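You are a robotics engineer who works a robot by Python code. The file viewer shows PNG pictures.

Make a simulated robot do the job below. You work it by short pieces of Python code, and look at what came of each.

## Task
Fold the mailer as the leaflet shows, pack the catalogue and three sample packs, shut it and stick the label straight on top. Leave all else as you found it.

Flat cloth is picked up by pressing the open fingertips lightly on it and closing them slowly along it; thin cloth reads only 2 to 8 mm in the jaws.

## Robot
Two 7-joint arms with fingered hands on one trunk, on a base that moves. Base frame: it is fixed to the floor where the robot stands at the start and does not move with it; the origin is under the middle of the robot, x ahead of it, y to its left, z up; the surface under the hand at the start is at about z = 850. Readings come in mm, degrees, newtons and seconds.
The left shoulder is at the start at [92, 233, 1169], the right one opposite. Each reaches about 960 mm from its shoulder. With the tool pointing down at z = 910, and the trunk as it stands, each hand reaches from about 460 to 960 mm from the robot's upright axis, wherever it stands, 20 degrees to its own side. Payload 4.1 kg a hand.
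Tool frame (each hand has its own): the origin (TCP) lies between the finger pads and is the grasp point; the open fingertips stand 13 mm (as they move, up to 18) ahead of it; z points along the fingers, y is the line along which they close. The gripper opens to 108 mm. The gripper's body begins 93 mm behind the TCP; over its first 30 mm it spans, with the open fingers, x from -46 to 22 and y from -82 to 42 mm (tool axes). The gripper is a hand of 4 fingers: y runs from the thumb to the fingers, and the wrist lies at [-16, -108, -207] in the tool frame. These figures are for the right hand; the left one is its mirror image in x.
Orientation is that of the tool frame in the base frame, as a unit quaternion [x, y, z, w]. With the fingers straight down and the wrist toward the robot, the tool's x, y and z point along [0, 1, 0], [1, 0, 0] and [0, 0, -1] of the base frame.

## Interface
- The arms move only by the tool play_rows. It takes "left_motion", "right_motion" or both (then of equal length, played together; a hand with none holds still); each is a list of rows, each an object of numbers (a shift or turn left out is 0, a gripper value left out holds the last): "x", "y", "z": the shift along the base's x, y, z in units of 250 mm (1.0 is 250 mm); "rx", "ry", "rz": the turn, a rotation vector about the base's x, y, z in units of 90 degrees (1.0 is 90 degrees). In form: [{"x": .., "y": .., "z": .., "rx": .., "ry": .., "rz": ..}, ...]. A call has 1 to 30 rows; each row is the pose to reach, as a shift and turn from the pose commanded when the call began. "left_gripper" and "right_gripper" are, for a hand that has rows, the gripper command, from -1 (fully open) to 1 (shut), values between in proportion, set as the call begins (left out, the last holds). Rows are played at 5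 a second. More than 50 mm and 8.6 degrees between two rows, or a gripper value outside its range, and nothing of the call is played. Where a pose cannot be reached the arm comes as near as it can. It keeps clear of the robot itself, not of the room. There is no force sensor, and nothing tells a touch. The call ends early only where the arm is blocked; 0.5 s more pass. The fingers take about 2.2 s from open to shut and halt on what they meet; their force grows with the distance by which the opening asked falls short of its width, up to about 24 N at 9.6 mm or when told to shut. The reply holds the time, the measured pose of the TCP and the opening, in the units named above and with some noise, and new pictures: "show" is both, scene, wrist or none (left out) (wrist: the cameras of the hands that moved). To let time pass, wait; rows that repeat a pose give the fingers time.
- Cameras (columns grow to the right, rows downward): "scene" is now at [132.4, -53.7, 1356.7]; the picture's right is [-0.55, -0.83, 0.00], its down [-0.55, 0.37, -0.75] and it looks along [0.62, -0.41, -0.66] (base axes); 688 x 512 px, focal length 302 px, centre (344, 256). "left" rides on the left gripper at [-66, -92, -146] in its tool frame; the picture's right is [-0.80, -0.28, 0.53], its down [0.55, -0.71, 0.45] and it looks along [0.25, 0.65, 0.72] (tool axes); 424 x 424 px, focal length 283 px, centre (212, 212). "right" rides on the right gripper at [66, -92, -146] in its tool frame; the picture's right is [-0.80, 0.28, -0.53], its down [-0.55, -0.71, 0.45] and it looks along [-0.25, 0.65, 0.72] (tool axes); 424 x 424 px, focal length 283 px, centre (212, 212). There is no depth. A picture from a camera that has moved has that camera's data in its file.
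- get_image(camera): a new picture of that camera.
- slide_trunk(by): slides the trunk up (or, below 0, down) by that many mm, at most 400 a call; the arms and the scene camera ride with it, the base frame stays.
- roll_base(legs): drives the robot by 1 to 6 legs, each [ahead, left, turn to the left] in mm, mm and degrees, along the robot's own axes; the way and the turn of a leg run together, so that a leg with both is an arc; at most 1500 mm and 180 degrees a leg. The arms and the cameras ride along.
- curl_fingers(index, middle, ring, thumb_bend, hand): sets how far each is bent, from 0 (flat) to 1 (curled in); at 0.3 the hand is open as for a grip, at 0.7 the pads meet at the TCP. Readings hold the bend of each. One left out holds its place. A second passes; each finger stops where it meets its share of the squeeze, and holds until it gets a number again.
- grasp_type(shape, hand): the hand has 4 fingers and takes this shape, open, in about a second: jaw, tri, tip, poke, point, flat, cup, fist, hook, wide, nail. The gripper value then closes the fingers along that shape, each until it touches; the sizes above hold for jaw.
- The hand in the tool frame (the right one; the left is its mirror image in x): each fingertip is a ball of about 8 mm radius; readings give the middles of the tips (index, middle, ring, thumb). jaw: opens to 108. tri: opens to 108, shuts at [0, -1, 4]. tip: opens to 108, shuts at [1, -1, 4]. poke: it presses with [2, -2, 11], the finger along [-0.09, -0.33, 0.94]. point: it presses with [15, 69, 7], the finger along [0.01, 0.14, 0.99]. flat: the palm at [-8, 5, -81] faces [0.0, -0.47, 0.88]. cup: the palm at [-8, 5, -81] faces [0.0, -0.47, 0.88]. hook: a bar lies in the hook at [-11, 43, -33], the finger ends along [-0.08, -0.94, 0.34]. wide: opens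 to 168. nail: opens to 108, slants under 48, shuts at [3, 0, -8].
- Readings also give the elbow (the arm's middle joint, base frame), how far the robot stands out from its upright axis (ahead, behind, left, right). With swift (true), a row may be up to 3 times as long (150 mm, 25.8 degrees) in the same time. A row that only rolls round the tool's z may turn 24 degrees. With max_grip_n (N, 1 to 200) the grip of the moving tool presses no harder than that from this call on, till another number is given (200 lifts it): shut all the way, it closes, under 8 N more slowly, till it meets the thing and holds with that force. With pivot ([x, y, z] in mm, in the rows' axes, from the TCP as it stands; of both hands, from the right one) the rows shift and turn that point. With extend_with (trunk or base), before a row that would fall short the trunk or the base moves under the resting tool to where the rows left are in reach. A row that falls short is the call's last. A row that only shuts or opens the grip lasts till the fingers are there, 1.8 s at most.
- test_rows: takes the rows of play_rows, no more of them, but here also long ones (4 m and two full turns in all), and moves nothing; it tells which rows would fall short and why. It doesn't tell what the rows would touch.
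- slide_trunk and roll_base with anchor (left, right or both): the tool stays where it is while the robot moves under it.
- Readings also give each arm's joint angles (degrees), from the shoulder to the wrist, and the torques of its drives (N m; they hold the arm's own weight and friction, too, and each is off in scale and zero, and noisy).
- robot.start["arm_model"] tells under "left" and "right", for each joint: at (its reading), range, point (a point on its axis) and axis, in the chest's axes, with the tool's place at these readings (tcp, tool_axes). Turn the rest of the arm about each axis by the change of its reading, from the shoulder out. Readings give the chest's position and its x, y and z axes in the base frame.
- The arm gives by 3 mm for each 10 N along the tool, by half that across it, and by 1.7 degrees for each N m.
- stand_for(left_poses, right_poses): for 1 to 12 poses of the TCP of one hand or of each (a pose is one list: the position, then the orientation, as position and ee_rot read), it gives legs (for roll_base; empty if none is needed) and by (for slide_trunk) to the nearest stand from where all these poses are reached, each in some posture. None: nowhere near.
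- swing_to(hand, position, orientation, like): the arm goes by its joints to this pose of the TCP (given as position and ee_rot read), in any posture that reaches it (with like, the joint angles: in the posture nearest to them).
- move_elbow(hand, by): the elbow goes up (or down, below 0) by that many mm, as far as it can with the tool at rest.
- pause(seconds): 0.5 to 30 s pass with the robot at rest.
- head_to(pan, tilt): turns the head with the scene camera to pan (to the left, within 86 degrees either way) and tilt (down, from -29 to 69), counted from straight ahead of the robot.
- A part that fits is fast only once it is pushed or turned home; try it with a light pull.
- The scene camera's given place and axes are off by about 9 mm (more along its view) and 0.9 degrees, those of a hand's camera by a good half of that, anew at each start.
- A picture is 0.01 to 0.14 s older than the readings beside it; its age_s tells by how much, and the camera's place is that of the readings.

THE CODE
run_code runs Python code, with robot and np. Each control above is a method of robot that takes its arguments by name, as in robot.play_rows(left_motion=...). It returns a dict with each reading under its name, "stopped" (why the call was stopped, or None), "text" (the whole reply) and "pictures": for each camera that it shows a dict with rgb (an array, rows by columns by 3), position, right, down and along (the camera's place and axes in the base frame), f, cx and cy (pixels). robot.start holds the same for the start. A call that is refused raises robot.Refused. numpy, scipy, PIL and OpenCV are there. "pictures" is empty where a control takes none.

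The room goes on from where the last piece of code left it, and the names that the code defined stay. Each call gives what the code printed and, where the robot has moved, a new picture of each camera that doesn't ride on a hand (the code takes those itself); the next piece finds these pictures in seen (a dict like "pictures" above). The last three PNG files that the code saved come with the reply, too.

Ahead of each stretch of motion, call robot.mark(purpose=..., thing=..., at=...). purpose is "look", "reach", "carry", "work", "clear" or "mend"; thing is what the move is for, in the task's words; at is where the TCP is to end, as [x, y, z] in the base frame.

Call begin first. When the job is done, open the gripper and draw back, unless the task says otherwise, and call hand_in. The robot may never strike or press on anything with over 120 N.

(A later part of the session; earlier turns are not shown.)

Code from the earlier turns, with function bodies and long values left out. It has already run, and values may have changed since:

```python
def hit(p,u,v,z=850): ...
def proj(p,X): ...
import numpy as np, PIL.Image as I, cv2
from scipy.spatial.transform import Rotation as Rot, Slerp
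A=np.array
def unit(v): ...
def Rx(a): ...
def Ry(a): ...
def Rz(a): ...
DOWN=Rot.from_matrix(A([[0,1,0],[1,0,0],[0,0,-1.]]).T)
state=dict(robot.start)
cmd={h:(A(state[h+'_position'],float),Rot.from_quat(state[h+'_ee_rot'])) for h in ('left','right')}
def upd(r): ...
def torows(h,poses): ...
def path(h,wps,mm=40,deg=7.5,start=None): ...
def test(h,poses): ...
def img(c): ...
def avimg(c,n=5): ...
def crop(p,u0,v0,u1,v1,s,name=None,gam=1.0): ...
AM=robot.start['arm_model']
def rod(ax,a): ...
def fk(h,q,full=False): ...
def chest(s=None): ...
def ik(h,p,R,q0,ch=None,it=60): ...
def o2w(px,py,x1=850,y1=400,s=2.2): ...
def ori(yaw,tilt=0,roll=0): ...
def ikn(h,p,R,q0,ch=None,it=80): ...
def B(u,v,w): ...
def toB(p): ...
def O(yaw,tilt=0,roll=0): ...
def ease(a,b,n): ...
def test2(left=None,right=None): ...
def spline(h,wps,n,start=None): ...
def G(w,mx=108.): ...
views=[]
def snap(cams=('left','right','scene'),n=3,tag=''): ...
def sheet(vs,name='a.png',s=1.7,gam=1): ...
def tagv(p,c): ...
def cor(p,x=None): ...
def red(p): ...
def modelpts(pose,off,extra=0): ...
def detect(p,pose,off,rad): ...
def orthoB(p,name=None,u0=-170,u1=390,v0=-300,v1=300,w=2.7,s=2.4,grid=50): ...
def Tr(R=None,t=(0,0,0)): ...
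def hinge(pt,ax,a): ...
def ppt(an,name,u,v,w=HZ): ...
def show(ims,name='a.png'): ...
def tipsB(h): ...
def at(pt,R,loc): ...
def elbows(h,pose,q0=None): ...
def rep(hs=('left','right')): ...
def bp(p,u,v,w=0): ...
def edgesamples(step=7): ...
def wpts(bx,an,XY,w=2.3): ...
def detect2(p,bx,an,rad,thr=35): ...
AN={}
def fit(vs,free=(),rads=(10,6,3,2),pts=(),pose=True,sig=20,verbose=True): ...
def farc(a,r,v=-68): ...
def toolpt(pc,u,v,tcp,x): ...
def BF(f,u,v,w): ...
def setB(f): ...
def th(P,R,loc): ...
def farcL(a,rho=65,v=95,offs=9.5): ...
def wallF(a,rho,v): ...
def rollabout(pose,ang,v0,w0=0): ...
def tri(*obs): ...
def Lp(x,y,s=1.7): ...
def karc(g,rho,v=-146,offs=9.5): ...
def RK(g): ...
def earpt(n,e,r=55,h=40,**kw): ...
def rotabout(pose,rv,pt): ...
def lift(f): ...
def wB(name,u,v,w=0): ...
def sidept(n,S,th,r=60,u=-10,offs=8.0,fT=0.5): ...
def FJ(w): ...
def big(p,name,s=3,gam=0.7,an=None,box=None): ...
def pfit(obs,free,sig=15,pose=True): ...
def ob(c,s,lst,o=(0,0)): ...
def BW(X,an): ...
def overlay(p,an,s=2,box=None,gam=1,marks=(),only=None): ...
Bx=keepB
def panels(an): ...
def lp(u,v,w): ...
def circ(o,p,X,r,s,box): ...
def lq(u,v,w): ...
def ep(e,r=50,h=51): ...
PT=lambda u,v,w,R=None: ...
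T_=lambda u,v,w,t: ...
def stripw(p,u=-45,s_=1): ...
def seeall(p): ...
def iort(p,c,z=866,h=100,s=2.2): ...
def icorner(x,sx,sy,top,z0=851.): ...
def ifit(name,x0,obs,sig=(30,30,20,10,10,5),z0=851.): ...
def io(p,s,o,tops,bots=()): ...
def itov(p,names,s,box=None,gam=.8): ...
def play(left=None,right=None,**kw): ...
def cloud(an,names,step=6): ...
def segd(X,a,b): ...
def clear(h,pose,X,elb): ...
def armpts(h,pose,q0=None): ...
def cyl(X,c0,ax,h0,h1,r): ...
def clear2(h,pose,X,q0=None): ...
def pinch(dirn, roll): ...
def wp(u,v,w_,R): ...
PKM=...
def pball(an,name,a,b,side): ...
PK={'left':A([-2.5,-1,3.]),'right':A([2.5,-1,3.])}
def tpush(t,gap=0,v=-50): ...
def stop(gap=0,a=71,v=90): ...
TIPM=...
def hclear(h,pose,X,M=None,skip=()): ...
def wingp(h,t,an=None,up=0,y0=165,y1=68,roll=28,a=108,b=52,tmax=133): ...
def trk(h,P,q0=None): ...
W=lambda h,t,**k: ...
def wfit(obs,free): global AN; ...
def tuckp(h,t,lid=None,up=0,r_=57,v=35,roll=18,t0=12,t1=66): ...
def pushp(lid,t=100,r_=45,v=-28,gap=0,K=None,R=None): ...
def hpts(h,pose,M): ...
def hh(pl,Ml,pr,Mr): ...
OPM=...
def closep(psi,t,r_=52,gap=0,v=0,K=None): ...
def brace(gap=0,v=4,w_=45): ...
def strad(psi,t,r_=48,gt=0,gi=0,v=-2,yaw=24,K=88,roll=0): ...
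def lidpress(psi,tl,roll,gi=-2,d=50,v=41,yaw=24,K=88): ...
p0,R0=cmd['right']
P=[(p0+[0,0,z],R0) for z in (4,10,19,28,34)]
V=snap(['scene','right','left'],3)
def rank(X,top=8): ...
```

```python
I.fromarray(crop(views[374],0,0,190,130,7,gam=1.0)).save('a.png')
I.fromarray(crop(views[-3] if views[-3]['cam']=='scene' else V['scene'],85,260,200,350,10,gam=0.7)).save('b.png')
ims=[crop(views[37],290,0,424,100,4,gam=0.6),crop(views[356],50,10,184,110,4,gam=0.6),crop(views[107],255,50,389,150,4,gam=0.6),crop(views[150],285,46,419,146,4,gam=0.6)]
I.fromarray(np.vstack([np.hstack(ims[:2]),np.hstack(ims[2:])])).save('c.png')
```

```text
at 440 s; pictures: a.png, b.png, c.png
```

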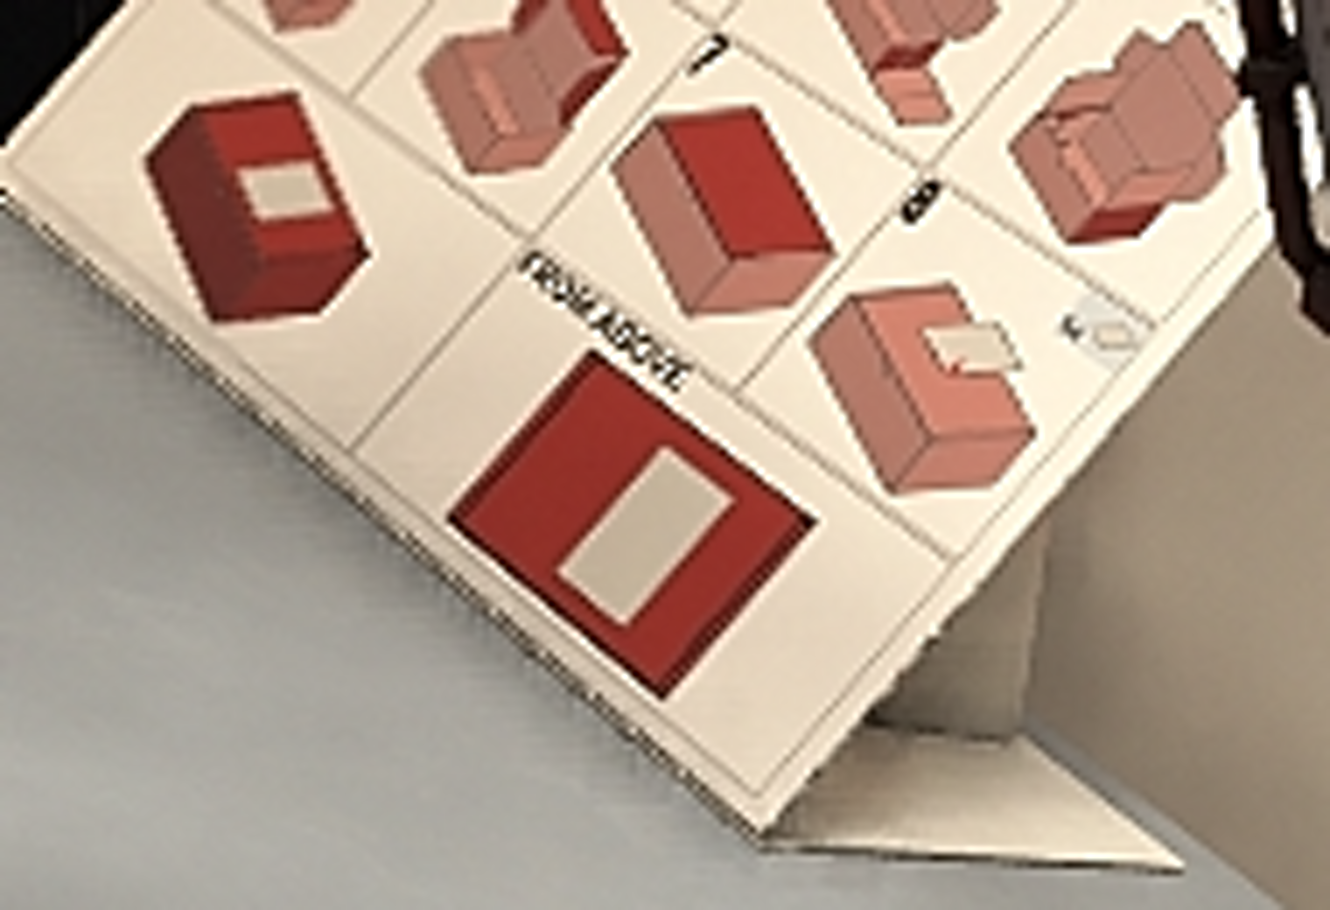

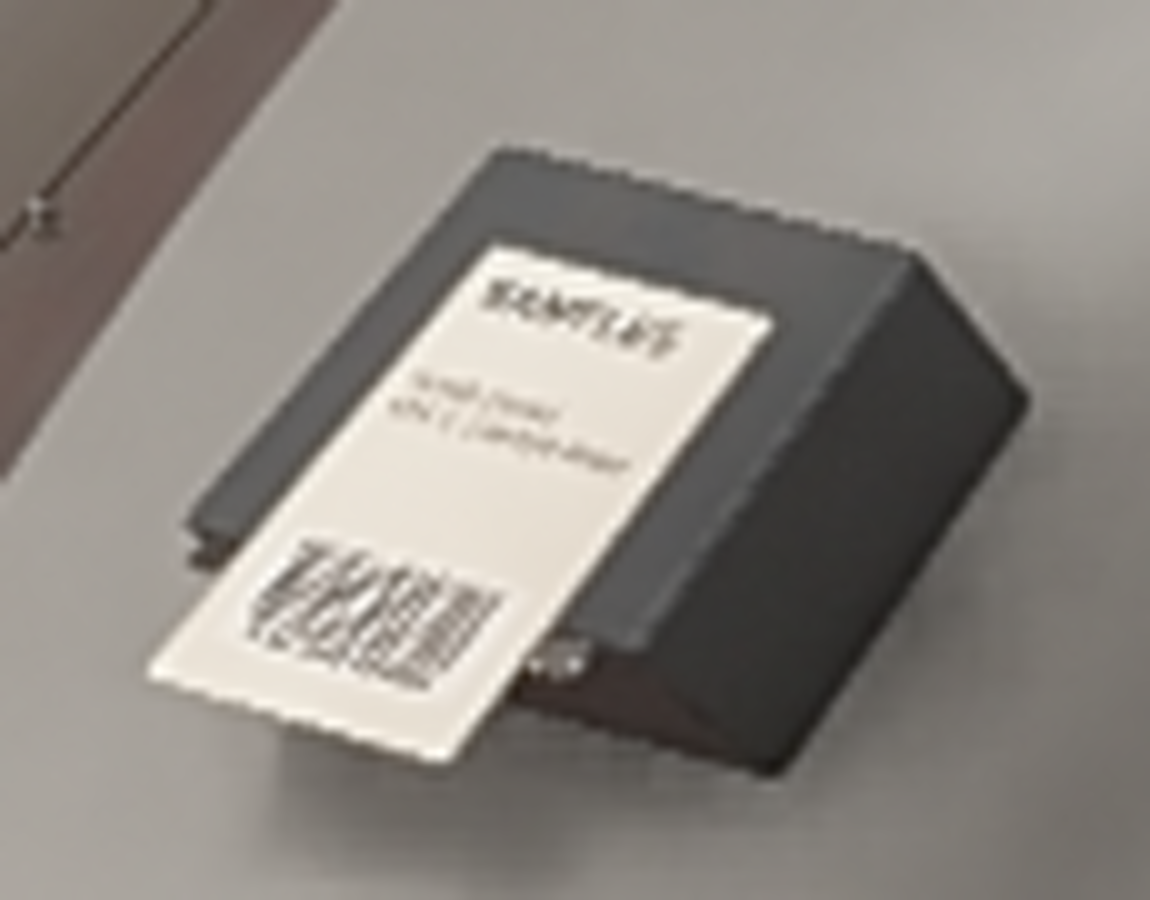

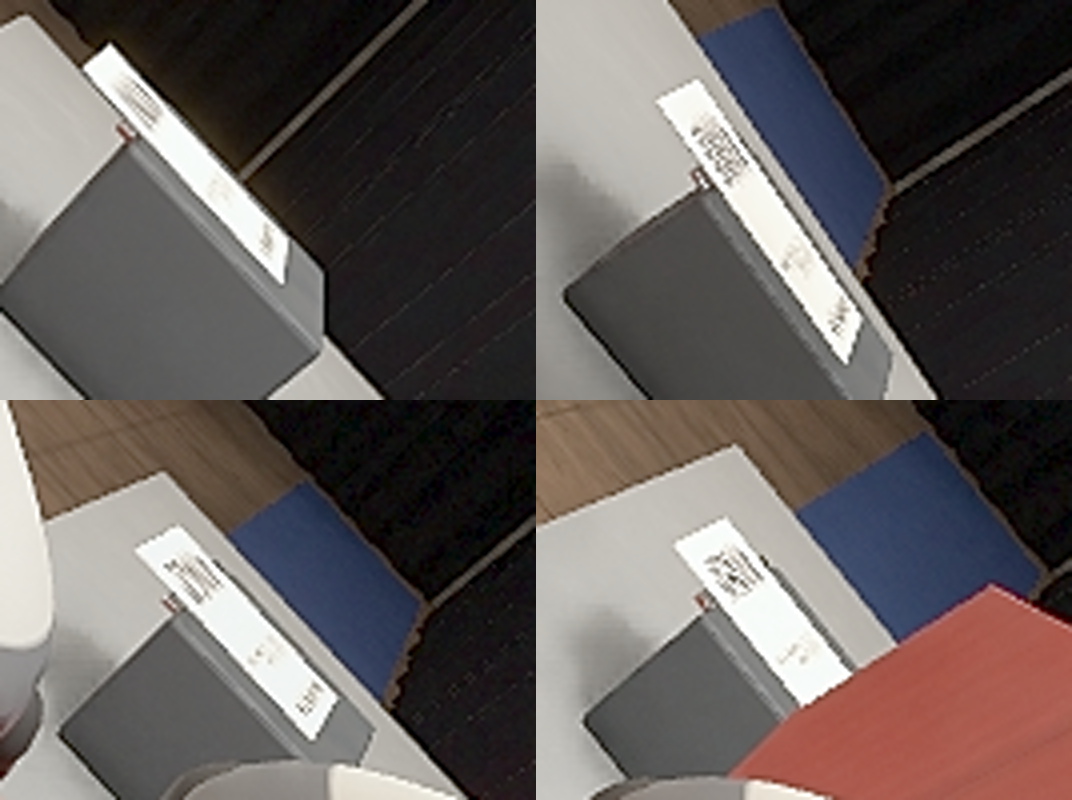

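```python
S=V['scene']
def triW(*o):
    b,e=tri(*o); return B(*b).round(1),e
sc=lambda x,y:(S,85+x/10,260+y/10); a=lambda x,y:(views[37],290+x/4,y/4); b=lambda x,y:(views[356],50+x/4,10+y/4); c=lambda x,y:(views[107],255+x/4,50+y/4)
LC={}
for k,o in dict(nr=(sc(450,768),a(81,68),b(119,101),c(134,149)),nl=(sc(147,675),a(110,43),b(161,79),c(180,124)),fl=(sc(492,245),a(290,232),b(329,320),c(339,300)),fr=(sc(775,320),a(285,284),b(311,366),c(315,343))).items():
    LC[k],e=triW(*o); print(k,LC[k],e)
print('len',np.linalg.norm(LC['fr']-LC['nr']),np.linalg.norm(LC['fl']-LC['nl']),'wid',np.linalg.norm(LC['nl']-LC['nr']),np.linalg.norm(LC['fl']-LC['fr']))
for k1,k2 in (('nr','fr'),('nl','fl')): d=LC[k2]-LC[k1]; print(np.degrees(np.arctan2(d[1],d[0])))
print('disp near right top',triW(sc(643,650),a(133,140),b(173,190),c(178,213)),'bottom',triW(sc(778,778),b(27,295),c(59,335)))
print('disp far right top',triW(sc(915,250),a(323,345)))
Hm=cv2.getPerspectiveTransform(np.float32([[592,349],[817,520],[665,701],[447,517]]),np.float32([[78,122],[78,-122],[-78,-122],[-78,122]]))
q=cv2.perspectiveTransform(np.float32([[[664,446],[735,497],[626,625],[557,571]]]),Hm)[0]; print(q.round(1),q.mean(0))
```

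```text
nr [370.6 453.4 924.7] 0.8
nl [387.5 527.5 925.6] 1.2
fl [499.3 503.9 925.9] 2.3
fr [483.1 429.4 925.1] 1.4
len 115.03221287969731 114.26412385346507 wid 76.00809167450531 76.2451965700135
-12.042575142884983
-11.91964827162604
disp near right top (array([397.7, 423.5, 926.6]), np.float64(2.3)) bottom (array([400.2, 428.5, 851.4]), np.float64(1.4))
disp far right top (array([503.3, 404.7, 924. ]), np.float64(1.2))
[[ 54.7  16.4]
 [ 56.8 -58.1]
 [-56.1 -57.6]
 [-57.9  16.6]] [ -0.62876225 -20.648808  ]
at 440 s; pictures: none, as the robot has not moved
```

```python
print(AM['left']['range'])
print(ori(0,0,0).as_matrix().round(2)); print(ori(0,60,0).as_matrix().round(2))
LY=-12.0; eL=Rz(LY).apply([1,0,0]); eW=Rz(LY).apply([0,1,0]); LN=A([379.05,490.45,925.2])
def hor(yaw,pitch,flip,bank=0):
    # z heads along yaw, pitched down; flip: thumb on top
    return Rz(yaw)*Ry(pitch)*Rx(bank)*Ry(-90)*DOWN*(Rz(180) if flip else Rz(0))
rg=A(AM['left']['range']); rng=np.random.default_rng(0)
def sols(pose,n=25):
    out=[]
    q_now=A(state['left_joint angles'])
    for k in range(n):
        q0=q_now if k==0 else rg[:,0]+(rg[:,1]-rg[:,0])*rng.random(7)
        q,er=ik('left',pose[0],pose[1],q0,it=50)
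        if er<1: out.append((round(np.minimum(q-rg[:,0],rg[:,1]-q).min()),round(np.abs(q-q_now).max()),q.round().astype(int).tolist()))
    return sorted(out,key=lambda x:x[1])
for flip,pitch in ((0,30),(0,20),(1,0),(1,20)):
    for dy in (0,30,-30):
        R=hor(LY+dy,pitch,flip); s=sols((LN+12*eL,R),14)
        R2=hor(Bx['yaw']+dy,pitch+(25 if flip else 0),flip); s2=sols((B(-44,-20,125),R2),14)
        print(flip,pitch,dy,'pick',len(s),s[:2],'\n      place',len(s2),s2[:2])
```

```text
[[-66.0, 170.0], [-23.0, 147.0], [-147.0, 147.0], [2.0, 144.0], [-164.0, 164.0], [-115.0, 115.0], [-172.0, 172.0]]
[[ 0.  1.  0.]
 [ 1.  0.  0.]
 [ 0.  0. -1.]]
[[ 0.    0.5   0.87]
 [ 1.    0.    0.  ]
 [ 0.    0.87 -0.5 ]]
0 30 0 pick 9 [(36, 125, [-30, 31, 4, 94, -8, 39, 38]), (29, 161, [-16, 6, 40, 86, -60, 63, 72])] 
      place 7 [(39, 110, [5, 23, -68, 105, -89, -59, 100]), (38, 128, [20, 27, -85, 105, -78, -77, 102])]
0 30 30 pick 10 [(23, 111, [-26, 57, -29, 98, -96, -60, 149]), (23, 113, [-25, 59, -32, 98, -94, -62, 149])] 
      place 7 [(18, 116, [-13, -5, -50, 91, -112, -65, 97]), (17, 149, [12, 7, -76, 91, -84, -98, 92])]
0 30 -30 pick 11 [(41, 85, [-5, 74, -57, 82, 36, 74, 16]), (33, 85, [14, 80, -88, 85, 50, 82, 6])] 
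      place 8 [(30, 97, [-18, 7, -30, 107, -62, 18, 61]), (29, 98, [-18, 6, -29, 106, -65, 20, 63])]
0 20 0 pick 9 [(43, 103, [-23, 61, -35, 98, 53, 64, -9]), (37, 110, [-29, 42, -12, 93, 24, 51, 12])] 
      place 6 [(6, 114, [-35, -17, -35, 105, -14, 24, -15]), (3, 116, [-36, -20, -33, 103, -24, 27, -6])]
0 20 30 pick 9 [(9, 113, [-29, 40, -10, 91, -123, -53, 163]), (8, 115, [-30, 39, -8, 91, -125, -52, 164])] 
      place 5 [(23, 128, [-5, 0, -56, 85, -114, -77, 103]), (3, 149, [-29, -20, -29, 90, -159, -50, 130])]
0 20 -30 pick 10 [(33, 89, [-9, 63, -44, 71, 26, 82, 24]), (4, 95, [39, 68, -134, 78, 70, 111, -4])] 
      place 7 [(33, 93, [-14, 16, -44, 111, 4, 16, -2]), (32, 95, [-13, 17, -44, 112, 7, 16, -4])]
1 0 0 pick 9 [(4, 104, [58, 85, -143, 104, -78, -53, -12]), (38, 108, [-28, 79, -24, 104, -105, -9, -10])] 
      place 5 [(3, 102, [118, 0, -144, 131, 22, -51, -3]), (10, 112, [108, 9, -137, 132, 27, -61, -19])]
1 0 30 pick 12 [(3, 140, [-23, -6, 19, 129, 12, -54, 169]), (3, 140, [-23, -6, 19, 129, 12, -54, 169])] 
      place 6 [(3, 81, [136, -20, -137, 103, -91, 25, 161]), (24, 102, [104, 5, -114, 105, -112, 68, 148])]
1 0 -30 pick 10 [(3, 79, [54, 91, -133, 110, 68, 40, 169]), (8, 113, [63, 85, -139, 88, -124, -48, 15])] 
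      place 6 [(19, 130, [73, 36, -92, 125, -140, 66, 73]), (19, 130, [62, 37, -82, 125, -140, 72, 63])]
1 20 0 pick 9 [(3, 135, [-26, 31, 14, 130, 43, -72, 169]), (3, 151, [28, 99, -78, 120, -161, 17, 70])] 
      place 5 [(4, 62, [128, -2, -143, 108, -72, 8, 94]), (35, 98, [88, 25, -99, 109, -108, 65, 95])]
1 20 30 pick 10 [(8, 130, [63, 88, -139, 127, -22, -50, -39]), (4, 150, [16, 91, -59, 128, -160, 50, 92])] 
      place 7 [(4, 48, [128, -2, -143, 104, -55, 14, 107]), (4, 48, [128, -2, -143, 104, -55, 14, 107])]
1 20 -30 pick 12 [(3, 136, [81, 90, -144, 102, -147, -17, 38]), (3, 137, [81, 90, -144, 102, -147, -17, 39])] 
      place 7 [(9, 83, [122, 8, -138, 110, -93, 14, 77]), (32, 100, [82, 32, -94, 112, -110, 66, 60])]
at 440 s; pictures: none, as the robot has not moved
```

```python
RH0=Ry(-90)*DOWN
def lab(yaw,pitch,dy=0,flip=0): return Rz(yaw)*Ry(pitch)*Rz(dy)*RH0*(Rz(180) if flip else Rz(0))
def track(h,P,q0=None):
    q=A(q0 if q0 is not None else state[h+'_joint angles'],float); Q=[]; E=[]
    for p in P:
        q,er=ik(h,p[0],p[1],q,it=30); Q.append(q); E.append(er)
    return A(Q),A(E)
p0,R0=cmd['left']
for flip,pp,pl in ((0,28,25),(1,5,22),(1,20,22)):
    for dy in (20,0,-20,-40):
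        Rp=lab(LY,pp,dy,flip); Rl=lab(Bx['yaw'],pl,dy,flip); Pk=LN+12*eL
        W=[(p0+[15,20,90],R0),(Pk-70*eL+[0,0,40],Rp),(Pk,Rp),(Pk+[0,0,90],Rp),(B(-44,-20,180),Rl),(B(-44,-20,123),Rl)]
        P=path('left',W,25,5); Q,E=track('left',P)
        tr=np.abs(np.diff(Q,axis=0)).sum(0)
        t=robot.test_rows(left_motion=torows('left',W))['text'].split('\n')[0]
        print(flip,pp,dy,'turn',round(np.degrees((Rp*R0.inv()).magnitude())),'maxerr',E.max().round(1),'margin',np.minimum(Q-rg[:,0],rg[:,1]-Q).min(0).round().astype(int).tolist(),'travel',tr.round().astype(int).tolist(),'end',Q[-1].round().astype(int).tolist(),'|',t[:200])
# curtain foot on the floor
for (x,y) in ((868-536,262),(888-536,190),(780-536,10)):
    print('floor',hit(cor(views[356]),50+x/4,10+y/4,0).round())
print('table corner',hit(cor(views[107]),255+163/4,50+72/4,851).round())
```

```text
0 28 20 turn 121 maxerr 0.3 margin [23, 3, 26, 17, 114, 60, 77] travel [170, 169, 213, 130, 164, 151, 214] end [-33, -14, -45, 112, 43, 30, -86] | left hand would fall short: row 5, 6 (row 5: the arm would meet the robot's body; short by 314.0 mm and 2.0 degrees; another posture of the arm reaches the last pose; with extend_with the robot looks 
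0 28 0 turn 110 maxerr 0.1 margin [24, 3, 26, 16, 136, 60, 77] travel [161, 159, 186, 138, 67, 133, 115] end [-37, -20, -34, 106, -24, 19, -8] | left hand would fall short: row 5, 6 (row 5: the arm would meet the robot's body; short by 108.0 mm and 1.0 degrees; another posture of the arm reaches the last pose; with extend_with the robot looks 
0 28 -20 turn 100 maxerr 0.0 margin [33, 23, 26, 9, 118, 47, 77] travel [160, 164, 129, 143, 86, 167, 140] end [-22, 6, -40, 120, 35, 6, -35] | every row is in reach
0 28 -40 turn 93 maxerr 0.0 margin [65, 47, 26, 12, 69, 23, 77] travel [112, 135, 70, 150, 126, 151, 181] end [9, 38, -64, 120, 76, 32, -40] | every row is in reach
1 5 20 turn 120 maxerr 158.7 margin [16, 3, 3, 3, 3, 36, 14] travel [249, 190, 278, 122, 182, 183, 289] end [-34, -20, -8, 141, -161, 79, -26] | left hand would fall short: row 5, 6 (row 5: joint 4 at its end (1 is at the shoulder); short by 366.0 mm and 15.0 degrees; the last pose is in reach with the trunk moved by -300.0 mm; with extend_wit
1 5 0 turn 132 maxerr 32.2 margin [12, 27, 3, 3, 3, 24, 18] travel [419, 233, 425, 156, 209, 234, 378] end [110, 4, -122, 119, -134, 60, 146] | left hand would fall short: row 5, 6 (row 5: joint 4 at its end (1 is at the shoulder); short by 267.0 mm and 11.0 degrees; the last pose is in reach with the trunk moved by 50.0 mm; with extend_with 
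1 5 -20 turn 145 maxerr 0.3 margin [22, 39, 3, 3, 3, 24, 55] travel [286, 181, 256, 158, 196, 228, 160] end [35, 32, -57, 127, -151, 83, 52] | left hand would fall short: row 5, 6 (row 5: the arm would meet the other arm; short by 44.0 mm and 2.0 degrees; the last pose is in reach with the trunk moved by 50.0 mm; with extend_with the robot l
1 5 -40 turn 158 maxerr 0.3 margin [26, 46, 3, 10, 72, 60, 44] travel [331, 170, 310, 150, 296, 165, 346] end [90, 37, -138, 126, -21, -35, -44] | left hand would fall short: row 6 (row 6: the arm would meet the other arm; short by 43.0 mm and 0.0 degrees; another posture of the arm reaches the last pose; with extend_with the robot looks for a p
1 20 20 turn 112 maxerr 37.1 margin [27, 19, 3, 3, 3, 24, 9] travel [357, 232, 374, 149, 220, 149, 312] end [112, -4, -121, 106, -111, 63, 145] | left hand would fall short: row 5, 6 (row 5: joint 4 at its end (1 is at the shoulder); short by 354.0 mm and 2.0 degrees; the last pose is in reach with the trunk moved by -300.0 mm; with extend_with
1 20 0 turn 123 maxerr 16.9 margin [10, 36, 3, 3, 3, 23, 40] travel [379, 214, 390, 144, 223, 179, 274] end [96, 14, -111, 119, -136, 72, 130] | left hand would fall short: row 5, 6 (row 5: joint 4 at its end (1 is at the shoulder); short by 245.0 mm and 1.0 degrees; the last pose is in reach with the trunk moved by 50.0 mm; with extend_with t
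1 20 -20 turn 135 maxerr 16.9 margin [10, 39, 3, 3, 59, 58, 59] travel [424, 199, 389, 135, 290, 148, 313] end [97, 23, -140, 132, 0, -57, -32] | left hand would fall short: row 5, 6 (row 5: the arm would meet the other arm; short by 43.0 mm and 0.0 degrees; the last pose is in reach with the trunk moved by 50.0 mm; with extend_with the robot l
1 20 -40 turn 148 maxerr 0.2 margin [72, 41, 3, 10, 99, 60, 39] travel [148, 173, 84, 123, 226, 131, 337] end [90, 37, -138, 126, -21, -35, -44] | left hand would fall short: row 6 (row 6: the arm would meet the other arm; short by 40.0 mm and 0.0 degrees; another posture of the arm reaches the last pose; with extend_with the robot looks for a p
floor [2050. 4816.    0.]
floor [2320. 6193.    0.]
floor [1531. 6496.    0.]
table corner [402. 905. 851.]
at 448 s; pictures: scene
```

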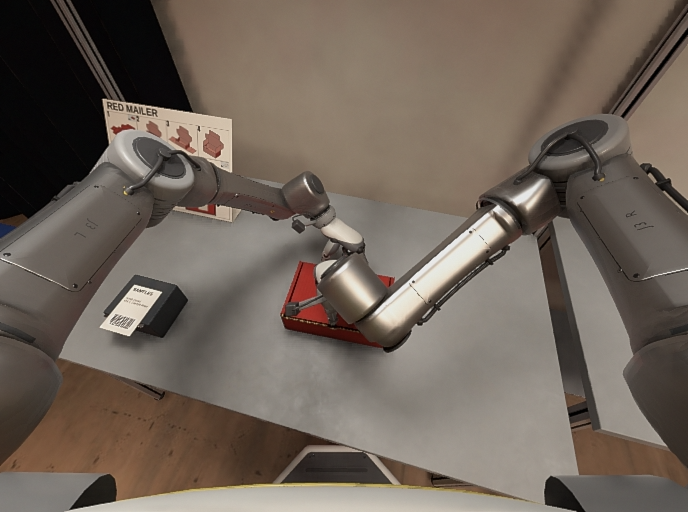

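```python
seen_=set()
for i,p in enumerate(views):
    if p['cam']=='left' and 'tips' in p:
        t=p['tips']
        if t[1][2]<-40 and t[0][1]<40:
            k=tuple((t[[0,3]].ravel()/1.5).round())
            if k not in seen_: seen_.add(k); print(i,t[0],t[3])
print(PK, PKM)
```

```text
33 [-0.9 30.7 -6.9] [  1.1 -30.4  -9.2]
36 [-0.9 30.7 -6.9] [  2.3 -33.2  -7.5]
39 [-0.9 30.7 -6.9] [  0.9 -28.5  -9.1]
42 [-0.9 30.7 -6.9] [  0.7 -29.9  -8.3]
48 [-0.9 30.7 -6.9] [  1.6 -30.8  -9.2]
167 [-3.5  0.7  2.6] [ -4.8  -2.2 -43.2]
170 [-2.5  2.5  4.2] [ -4.8  -2.2 -43.2]
176 [-2.1  1.1  4.4] [ -4.8  -2.2 -43.2]
182 [-1.9  0.1  3. ] [ -4.8  -2.2 -43.2]
185 [-2.8 -1.9  2.4] [ -5.7  -4.1 -43.9]
188 [-1.5  1.2  3.9] [ -5.7  -3.  -45.4]
191 [-3.1  0.5  2.8] [ -5.7  -3.  -45.4]
194 [-1.6  2.8  4.4] [ -5.7  -3.  -45.4]
197 [-2.5  3.8  4.3] [ -5.7  -3.  -45.4]
203 [-2.9 -1.2  3.3] [ -5.7  -3.  -45.4]
209 [-2.2  1.   2.8] [ -5.7  -3.  -45.4]
224 [-2.3  1.5  3.5] [ -5.7  -3.  -45.4]
230 [-3.3 -1.1  3. ] [ -5.7  -2.7 -44.2]
328 [-0.2 22.   4.1] [  1.  -23.    3.3]
331 [-2.8  2.8  4.9] [ -1.3 -10.6   2.5]
334 [-2.4  3.8  4. ] [-1.1 -8.1  2.8]
337 [-0.5 21.3  5.2] [  0.3 -23.2   3.1]
340 [ 0.2 22.2  4.4] [  0.3 -23.2   3.1]
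343 [-1.7  6.2  5.5] [-0.1 -6.8  1.8]
346 [-1.4  7.   4.8] [-1.6 -9.   1.9]
{'left': array([-2.5, -1. ,  3. ]), 'right': array([ 2.5, -1. ,  3. ])} {'dip': ((4, 5, -16), 10), 'pip': ((6, 13, -38), 11), 'p1': ((8, 20, -58), 11), 'mcp': ((9, 28, -80), 13), 'mmcp': ((-12, 30, -82), 13), 'rmcp': ((-33, 26, -86), 14), 'mp': ((-10, 15, -58), 11), 'rp': ((-30, 12, -60), 11), 'mpip': ((-10, 0, -38), 11), 'rpip': ((-29, -2, -43), 11), 'tk': ((-4, -22, -29), 14), 'tb': ((-5, -38, -55), 15), 'tb2': ((-6, -48, -80), 17), 'th': ((-8, -58, -108), 23), 'pa': ((-12, 5, -105), 32), 'pb': ((-13, -30, -130), 33), 'pc': ((-15, -65, -158), 36), 'cam': ((66, -92, -146), 22)}
at 448 s; pictures: none, as the robot has not moved
```

```python
nT=unit(A([-0.04,0.985,0.165])); GC=A([-1.3,-1.3,3.5])   # pinch line and pinch centre, left tool frame
Rn=Rot.align_vectors([[0,0,1],[1,0,0]],[nT,[0,0,1]],weights=[100,1])[0]
def labR(yaw,p,dy=-32,bank=0): return Rz(yaw)*Ry(p)*Rx(bank)*Rz(dy)*Rn
TB=A([(x,y,851) for x in range(100,700,8) for y in range(-200,900,8) if x>204.8+0.2157*y],float)
DS=A([LN+eL*s+eW*t+[0,0,-h] for s in np.arange(33,146,4) for t in np.arange(-57,58,4) for h in np.arange(0,75,4) if h==0 or s==33 or abs(t)>=55]+[LN+eL*27+eW*t+[0,0,-4] for t in range(-48,49,3)])
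BOXC=cloud({**AN,'lid':91},['F','lid','SL','TL','SR','TR','K'],5)
def tipmodel(g):
    f=g/108.; return {k:(A(TIPM[k][0])*(1-f)+A(OPM[k][0])*f,TIPM[k][1]) for k in TIPM}
for p_,dy in ((30,-32),(33,-32),(36,-32),(33,-22)):
    Rp=labR(LY,p_,dy); pk=th(LN+13*eL,Rp,GC); Rl=labR(Bx['yaw'],p_,dy)
    pl=th(B(58-101*np.cos(np.radians(p_)),-20,79+101*np.sin(np.radians(p_))),Rl,GC)
    W=[(p0+[15,20,90],R0),(pk[0]-60*eL+[0,0,20],Rp),pk]; Q,E=track('left',path('left',W,25,5))
    W2=[(pk[0]+[0,0,90],Rp),(pl[0]+[0,0,50],Rl),pl]; Q2,E2=track('left',path('left',W2,25,5,start=pk),Q[-1])
    print(p_,dy,'pick',clear2('left',pk,TB,Q[-1])[0],hclear('left',pk,TB,tipmodel(30)),hclear('left',pk,DS,tipmodel(30)),Q[-1].round().astype(int).tolist(),'wrist',(pk[0]+Rp.apply([16,-108,-207])).round())
    print('    place',clear2('left',pl,np.vstack([TB,BOXC]),Q2[-1])[0],hclear('left',pl,BOXC,tipmodel(10)),Q2[-1].round().astype(int).tolist(),'wrist',(pl[0]+Rl.apply([16,-108,-207])).round(),test('left',W+W2).split('\n')[0][:160])
```

```text
30 -32 pick {'hous': 99, 'wr': 77, 'fore': 87, 'palm': 49, 'cam': 90} ('tb', 28) ('rpip', 28) [-4, 67, -58, 76, 44, 84, 29] wrist [216. 639. 881.]
    place {'hous': 88, 'wr': 25, 'fore': 97, 'palm': 46, 'cam': 83} ('tb', 9) [-2, 28, -54, 119, 73, 29, -45] wrist [278. 139. 936.] every row is in reach
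33 -32 pick {'hous': 104, 'wr': 82, 'fore': 89, 'palm': 54, 'cam': 96} ('tb', 31) ('rpip', 28) [-5, 69, -58, 79, 45, 81, 30] wrist [214. 640. 892.]
    place {'hous': 111, 'wr': 44, 'fore': 117, 'palm': 52, 'cam': 97} ('tb', 16) [-1, 29, -52, 123, 85, 26, -54] wrist [279. 139. 951.] every row is in reach
36 -32 pick {'hous': 108, 'wr': 87, 'fore': 92, 'palm': 60, 'cam': 101} ('tb', 34) ('rpip', 28) [-6, 71, -58, 81, 45, 77, 30] wrist [212. 640. 902.]
    place {'hous': 132, 'wr': 63, 'fore': 134, 'palm': 58, 'cam': 112} ('tb', 23) [3, 32, -54, 125, 99, 29, -63] wrist [280. 138. 967.] every row is in reach
33 -22 pick {'hous': 115, 'wr': 100, 'fore': 94, 'palm': 66, 'cam': 100} ('tb', 33) ('idip', 33) [-18, 63, -38, 86, 39, 68, 24] wrist [194. 615. 901.]
    place {'hous': 109, 'wr': 49, 'fore': 118, 'palm': 63, 'cam': 97} ('tb', 17) [-20, 5, -38, 121, 49, 5, -43] wrist [260. 113. 961.] every row is in reach
at 451 s; pictures: scene
```

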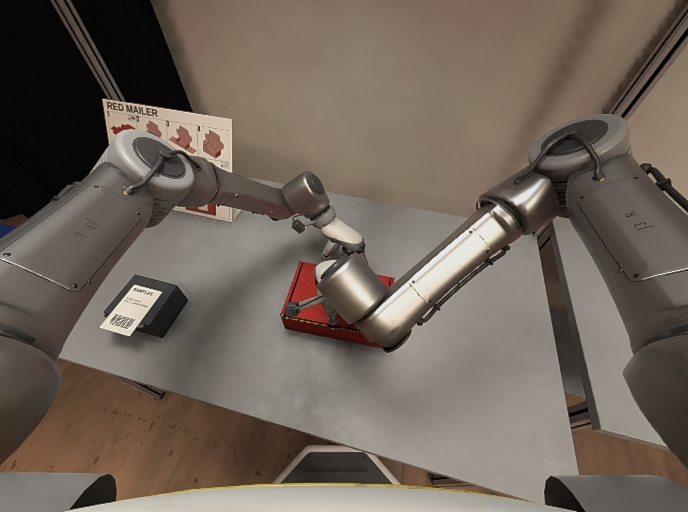

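```python
DY=-35; Rp=labR(LY,26,DY); pk=th(LN+13*eL,Rp,GC)
sl=Slerp([0,1],Rot.concatenate([R0,Rp]))
pre=(pk[0]-48*eL+[0,0,3],Rp)
W=[(p0+Rz(Bx['yaw']).apply([12,6,55]),sl(0.02)),(A([560,140,1015.]),sl(0.25)),(A([385,370,1000.]),sl(0.78)),pre]
PL=spline('left',W,23)
LBC=A([LN+eL*s+eW*t for s in np.arange(0,115,4) for t in np.arange(-38,39,4)])
OB=np.vstack([TB,DS,BOXC,LBC]); Q,E=track('left',PL)
pr,Rr0=cmd['right']; Rw=O(85,5,0); wait=th(B(48,-24,150),Rw,PK['right'])
PR=[cmd['right']]*4+spline('right',[wait],15); PR+= [PR[-1]]*(23-len(PR))
for i,(l,r_) in enumerate(zip(PL,PR)):
    g=max(30,108-(i+1)*10)
    RHc=A([r_[0]+r_[1].apply(A(c_)) for c_,_ in OPM.values()]+[r_[0]+r_[1].apply([-16,-108,-207])])
    M={**tipmodel(g),'it':((1,7+g/2,4),8),'tt':((-4,-8-g/2,2),8)}
    print(i,l[0].round(),hclear('left',l,OB,M),min(clear2('left',l,OB,Q[i])[0].values()),'hands',hclear('left',l,RHc,M),Q[i].round().astype(int).tolist(), round(np.linalg.norm(l[0]-(PL[i-1][0] if i else p0))))
test2(PL,PR)
```

```text
0 [580.  -1. 919.] ('tt', 2) 54 hands ('cam', 77) [81, 24, -121, 57, -10, 52, 92] 20
1 [585.  -0. 939.] ('tt', 7) 74 hands ('tt', 88) [83, 25, -121, 59, -10, 52, 93] 21
2 [588.   5. 959.] ('tt', 22) 93 hands ('tt', 86) [84, 28, -120, 62, -10, 51, 93] 21
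3 [590.  19. 976.] ('tt', 35) 109 hands ('tt', 83) [84, 33, -117, 67, -10, 48, 92] 22
4 [588.  40. 990.] ('tt', 46) 121 hands ('tt', 78) [83, 39, -115, 73, -10, 45, 91] 26
5 [ 583.   69. 1001.] ('tt', 55) 129 hands ('it', 67) [81, 45, -112, 79, -9, 42, 88] 31
6 [ 574.  103. 1009.] ('tt', 63) 135 hands ('it', 56) [77, 52, -109, 84, -9, 40, 85] 36
7 [ 561.  138. 1015.] ('tt', 77) 143 hands ('it', 67) [73, 59, -105, 90, -8, 38, 80] 38
8 [ 544.  172. 1019.] ('it', 91) 134 hands ('it', 90) [66, 66, -100, 95, -5, 37, 75] 38
9 [ 524.  203. 1023.] ('it', 107) 116 hands ('it', 120) [57, 72, -93, 100, -1, 36, 68] 37
10 [ 502.  231. 1025.] ('it', 125) 104 hands ('it', 152) [47, 77, -86, 104, 5, 36, 59] 36
11 [ 478.  258. 1025.] ('tb', 124) 91 hands ('it', 186) [36, 81, -79, 108, 12, 37, 50] 36
12 [ 455.  283. 1024.] ('tb', 107) 78 hands ('it', 221) [26, 84, -73, 110, 20, 41, 40] 35
13 [ 432.  308. 1020.] ('tb', 90) 77 hands ('it', 256) [17, 86, -69, 111, 26, 46, 32] 33
14 [ 412.  331. 1014.] ('tb', 73) 88 hands ('it', 290) [10, 86, -67, 111, 32, 53, 25] 32
15 [ 394.  355. 1006.] ('tb', 61) 86 hands ('it', 323) [5, 85, -66, 108, 35, 60, 21] 30
16 [380. 379. 996.] ('tb', 47) 81 hands ('it', 354) [2, 84, -66, 105, 37, 67, 19] 29
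17 [370. 402. 985.] ('tb', 37) 77 hands ('it', 385) [-1, 82, -66, 100, 39, 73, 19] 28
18 [362. 425. 973.] ('tip_', 27) 72 hands ('it', 413) [-2, 79, -66, 95, 40, 79, 20] 27
19 [356. 447. 961.] ('tt', 16) 67 hands ('it', 437) [-3, 76, -67, 89, 41, 84, 22] 26
20 [351. 467. 950.] ('tt', 20) 65 hands ('it', 459) [-3, 74, -67, 83, 43, 89, 23] 24
21 [347. 485. 939.] ('tt', 28) 67 hands ('it', 480) [-3, 71, -67, 78, 44, 93, 26] 21
22 [344. 501. 930.] ('it', 28) 70 hands ('it', 497) [-3, 68, -67, 72, 45, 97, 28] 19
every row is in reach
left fingertips at the last pose, as now bent (base frame): [[367.0, 503.0, 986.0], [314.0, 544.0, 934.0], [319.0, 563.0, 927.0], [329.0, 502.0, 873.0]]
right fingertips at the last pose, as now bent (base frame): [[541.0, 21.0, 1004.0], [559.0, 16.0, 1003.0], [577.0, 12.0, 1008.0], [533.0, -63.0, 997.0]]
at 453 s; pictures: scene
```

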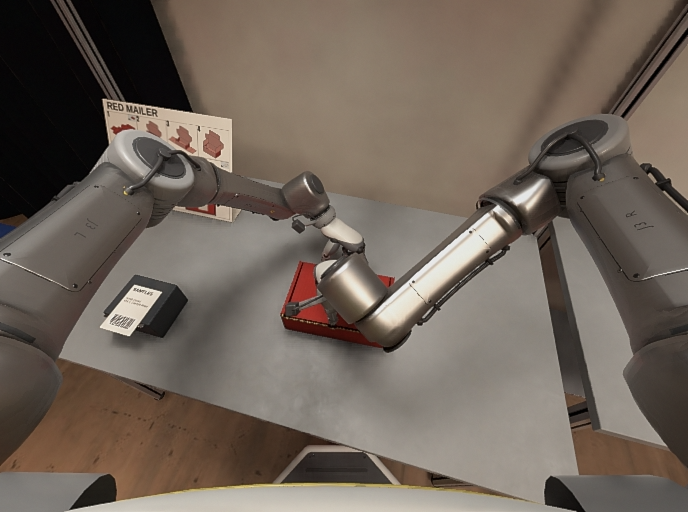

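```python
W=[(p0+Rz(Bx['yaw']).apply([20,6,55]),sl(0.02)),(A([560,140,1015.]),sl(0.25)),(A([375,375,1000.]),sl(0.78)),pre]
PL=spline('left',W,23)
PL[0]=(p0+Rz(Bx['yaw']).apply([8,1,14]),R0)
print(test('left',PL).split('\n')[0])
robot.mark(purpose='reach',thing='label',at=pre[0].round().tolist())
r=play(left=PL,right=PR,lg=G(32)); rep()
r=robot.grasp_type(shape='poke',hand='right'); upd(r)
V=snap(['scene','right','left'],3)
I.fromarray(overlay(V['left'],None,2,gam=0.8,marks=list(LC.values())+[LN+13*eL])).save('l.png')
I.fromarray(overlay(V['right'],{**AN,'lid':92},2,gam=0.8,only=['lid','F','TL','TR'])).save('r.png')
```

```text
every row is in reach
left at [343.9 502.6 929.7] err [ 0.1  1.4 -0.1] 0.2 w 33.0 q [-1.8, 68.1, -69.1, 72.1, 46.2, 97.4, 27.4] elb [42.7, 580.8, 1175.4]
right at [ 538.8  -22.2 1004.3] err [-0.4 -0.7  0.2] 0.3 w 67.7 q [89.3, 50.8, -121.5, 112.8, 10.5, -6.0, 73.9] elb [433.3, -412.7, 1400.1]
left tcpB [-228.   461.5   78.7] err [-0.1  1.4 -0.1] rot [ 0.1  0.1 -0.1] w 33.0 tipsB [[-216.6, 461.2, 99.3], [-264.2, 498.7, 83.5], [-261.8, 516.9, 75.3], [-232.5, 458.2, 54.8]] 
    loc [[-0.1, 23.1, 4.6], [8.4, -3.8, -51.3], [26.5, -8.6, -58.7], [1.8, -24.2, 3.5]] tq [5.61, 17.17, 2.69, 3.88, -0.24, 1.06, -0.33] elb [42.7, 580.8, 1175.4]
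right tcpB [ 50.3 -24.3 153.3] err [-0.3 -0.8  0.2] rot [-0.  -0.2 -0.3] w 67.7 tipsB [[46.1, 17.6, 153.3], [64.0, 16.6, 151.6], [81.8, 14.9, 156.4], [50.6, -66.5, 145.7]] 
    loc [[8.0, 41.1, 3.6], [-9.9, 41.6, 5.4], [-27.8, 42.0, 0.6], [-4.2, -42.5, 3.9]] tq [20.75, 8.58, 7.91, 1.52, -0.37, 0.12, -0.05] elb [433.3, -412.7, 1400.1]
at 463 s; pictures: scene, l.png, r.png
```

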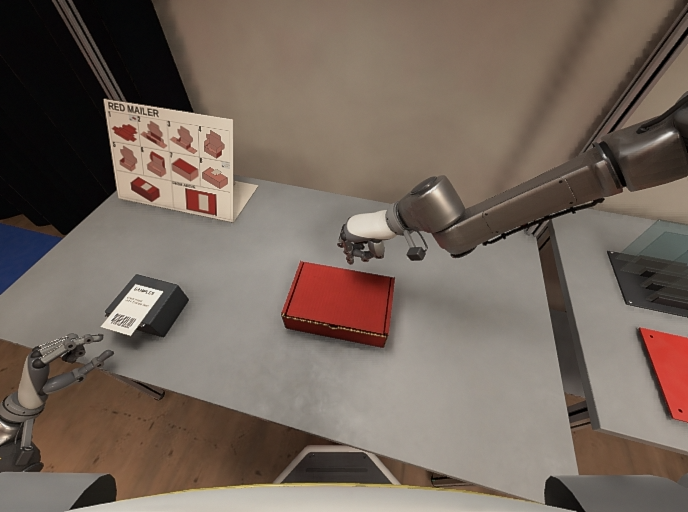

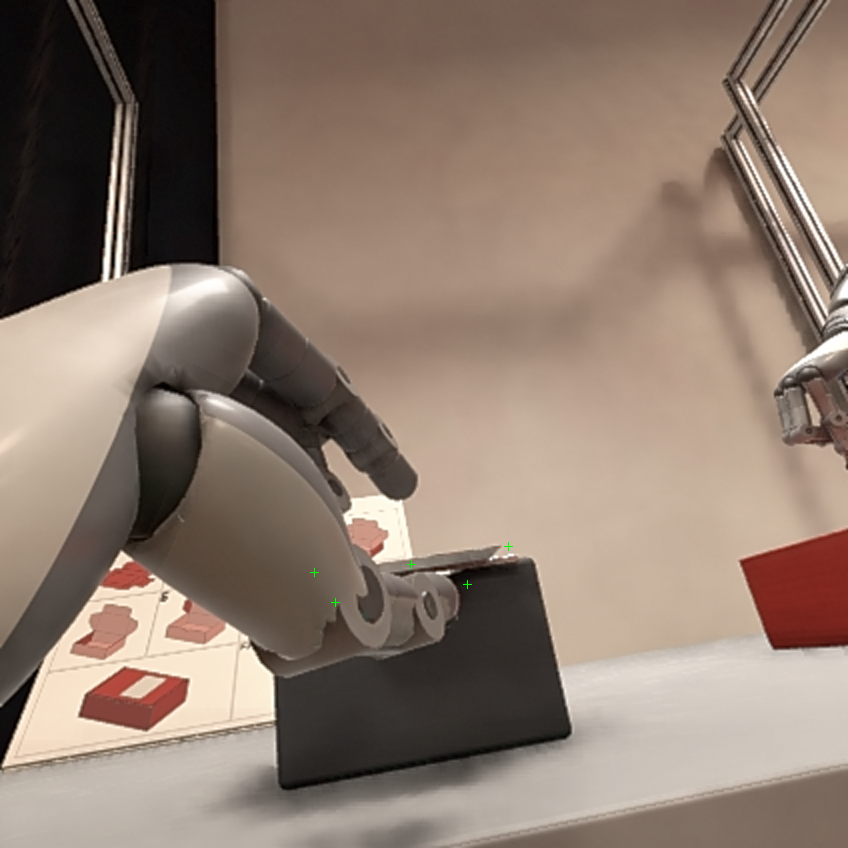

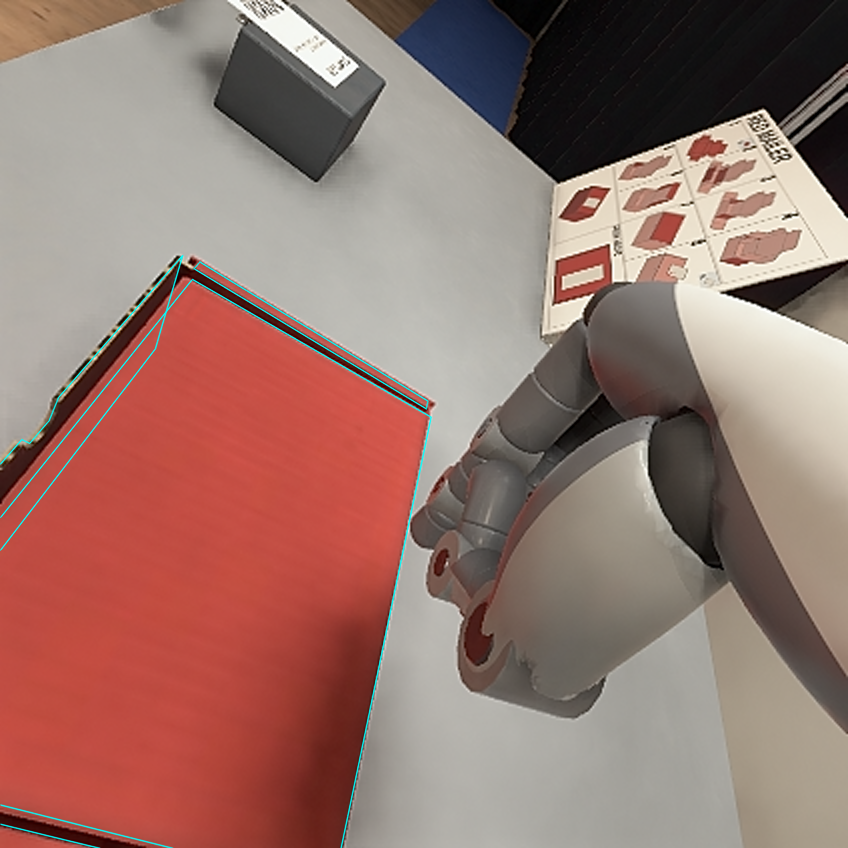

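```python
LN=LN+1.5*eW; pk=th(LN+13*eL,Rp,GC)
P=spline('left',[pk],4)
robot.mark(purpose='reach',thing='label',at=pk[0].round().tolist())
r=play(left=P)
V0=snap(['scene','left'],1)
r=play(left=[pk],lg=1,max_grip_n=12); rep(['left'])
V=snap(['scene','right','left'],2)
I.fromarray(np.hstack([crop(V0['left'],130,200,300,340,5,gam=0.7),crop(V['left'],130,200,300,340,5,gam=0.7)])).save('l.png')
I.fromarray(np.hstack([crop(V0['scene'],60,260,200,380,6,gam=0.7),crop(V['scene'],60,260,200,380,6,gam=0.7)])).save('s.png')
```

```text
left at [393.4 493.1 925.3] err [ 2.3  0.4 -1.5] 0.2 w 33.0 q [3.2, 65.7, -69.6, 70.1, 47.7, 93.7, 29.1] elb [71.1, 577.4, 1160.7]
left at [393.7 493.  925.3] err [ 2.6  0.3 -1.5] 0.3 w 0.0 q [3.2, 65.7, -69.6, 70.0, 47.7, 93.7, 29.1] elb [71.1, 577.4, 1160.7]
left tcpB [-177.3  460.2   74.3] err [ 2.5  0.7 -1.5] rot [-0.  -0.   0.3] w 0.0 tipsB [[-171.7, 457.7, 79.0], [-213.6, 498.4, 78.3], [-212.4, 516.7, 71.6], [-177.6, 456.8, 66.6]] 
    loc [[-0.4, 6.0, 4.9], [9.7, -4.2, -51.8], [26.8, -7.9, -60.4], [-0.7, -7.7, 3.4]] tq [7.56, 16.71, 2.41, 3.93, -0.39, 0.59, -0.37] elb [71.1, 577.4, 1160.7]
at 466 s; pictures: scene, l.png, s.png
```

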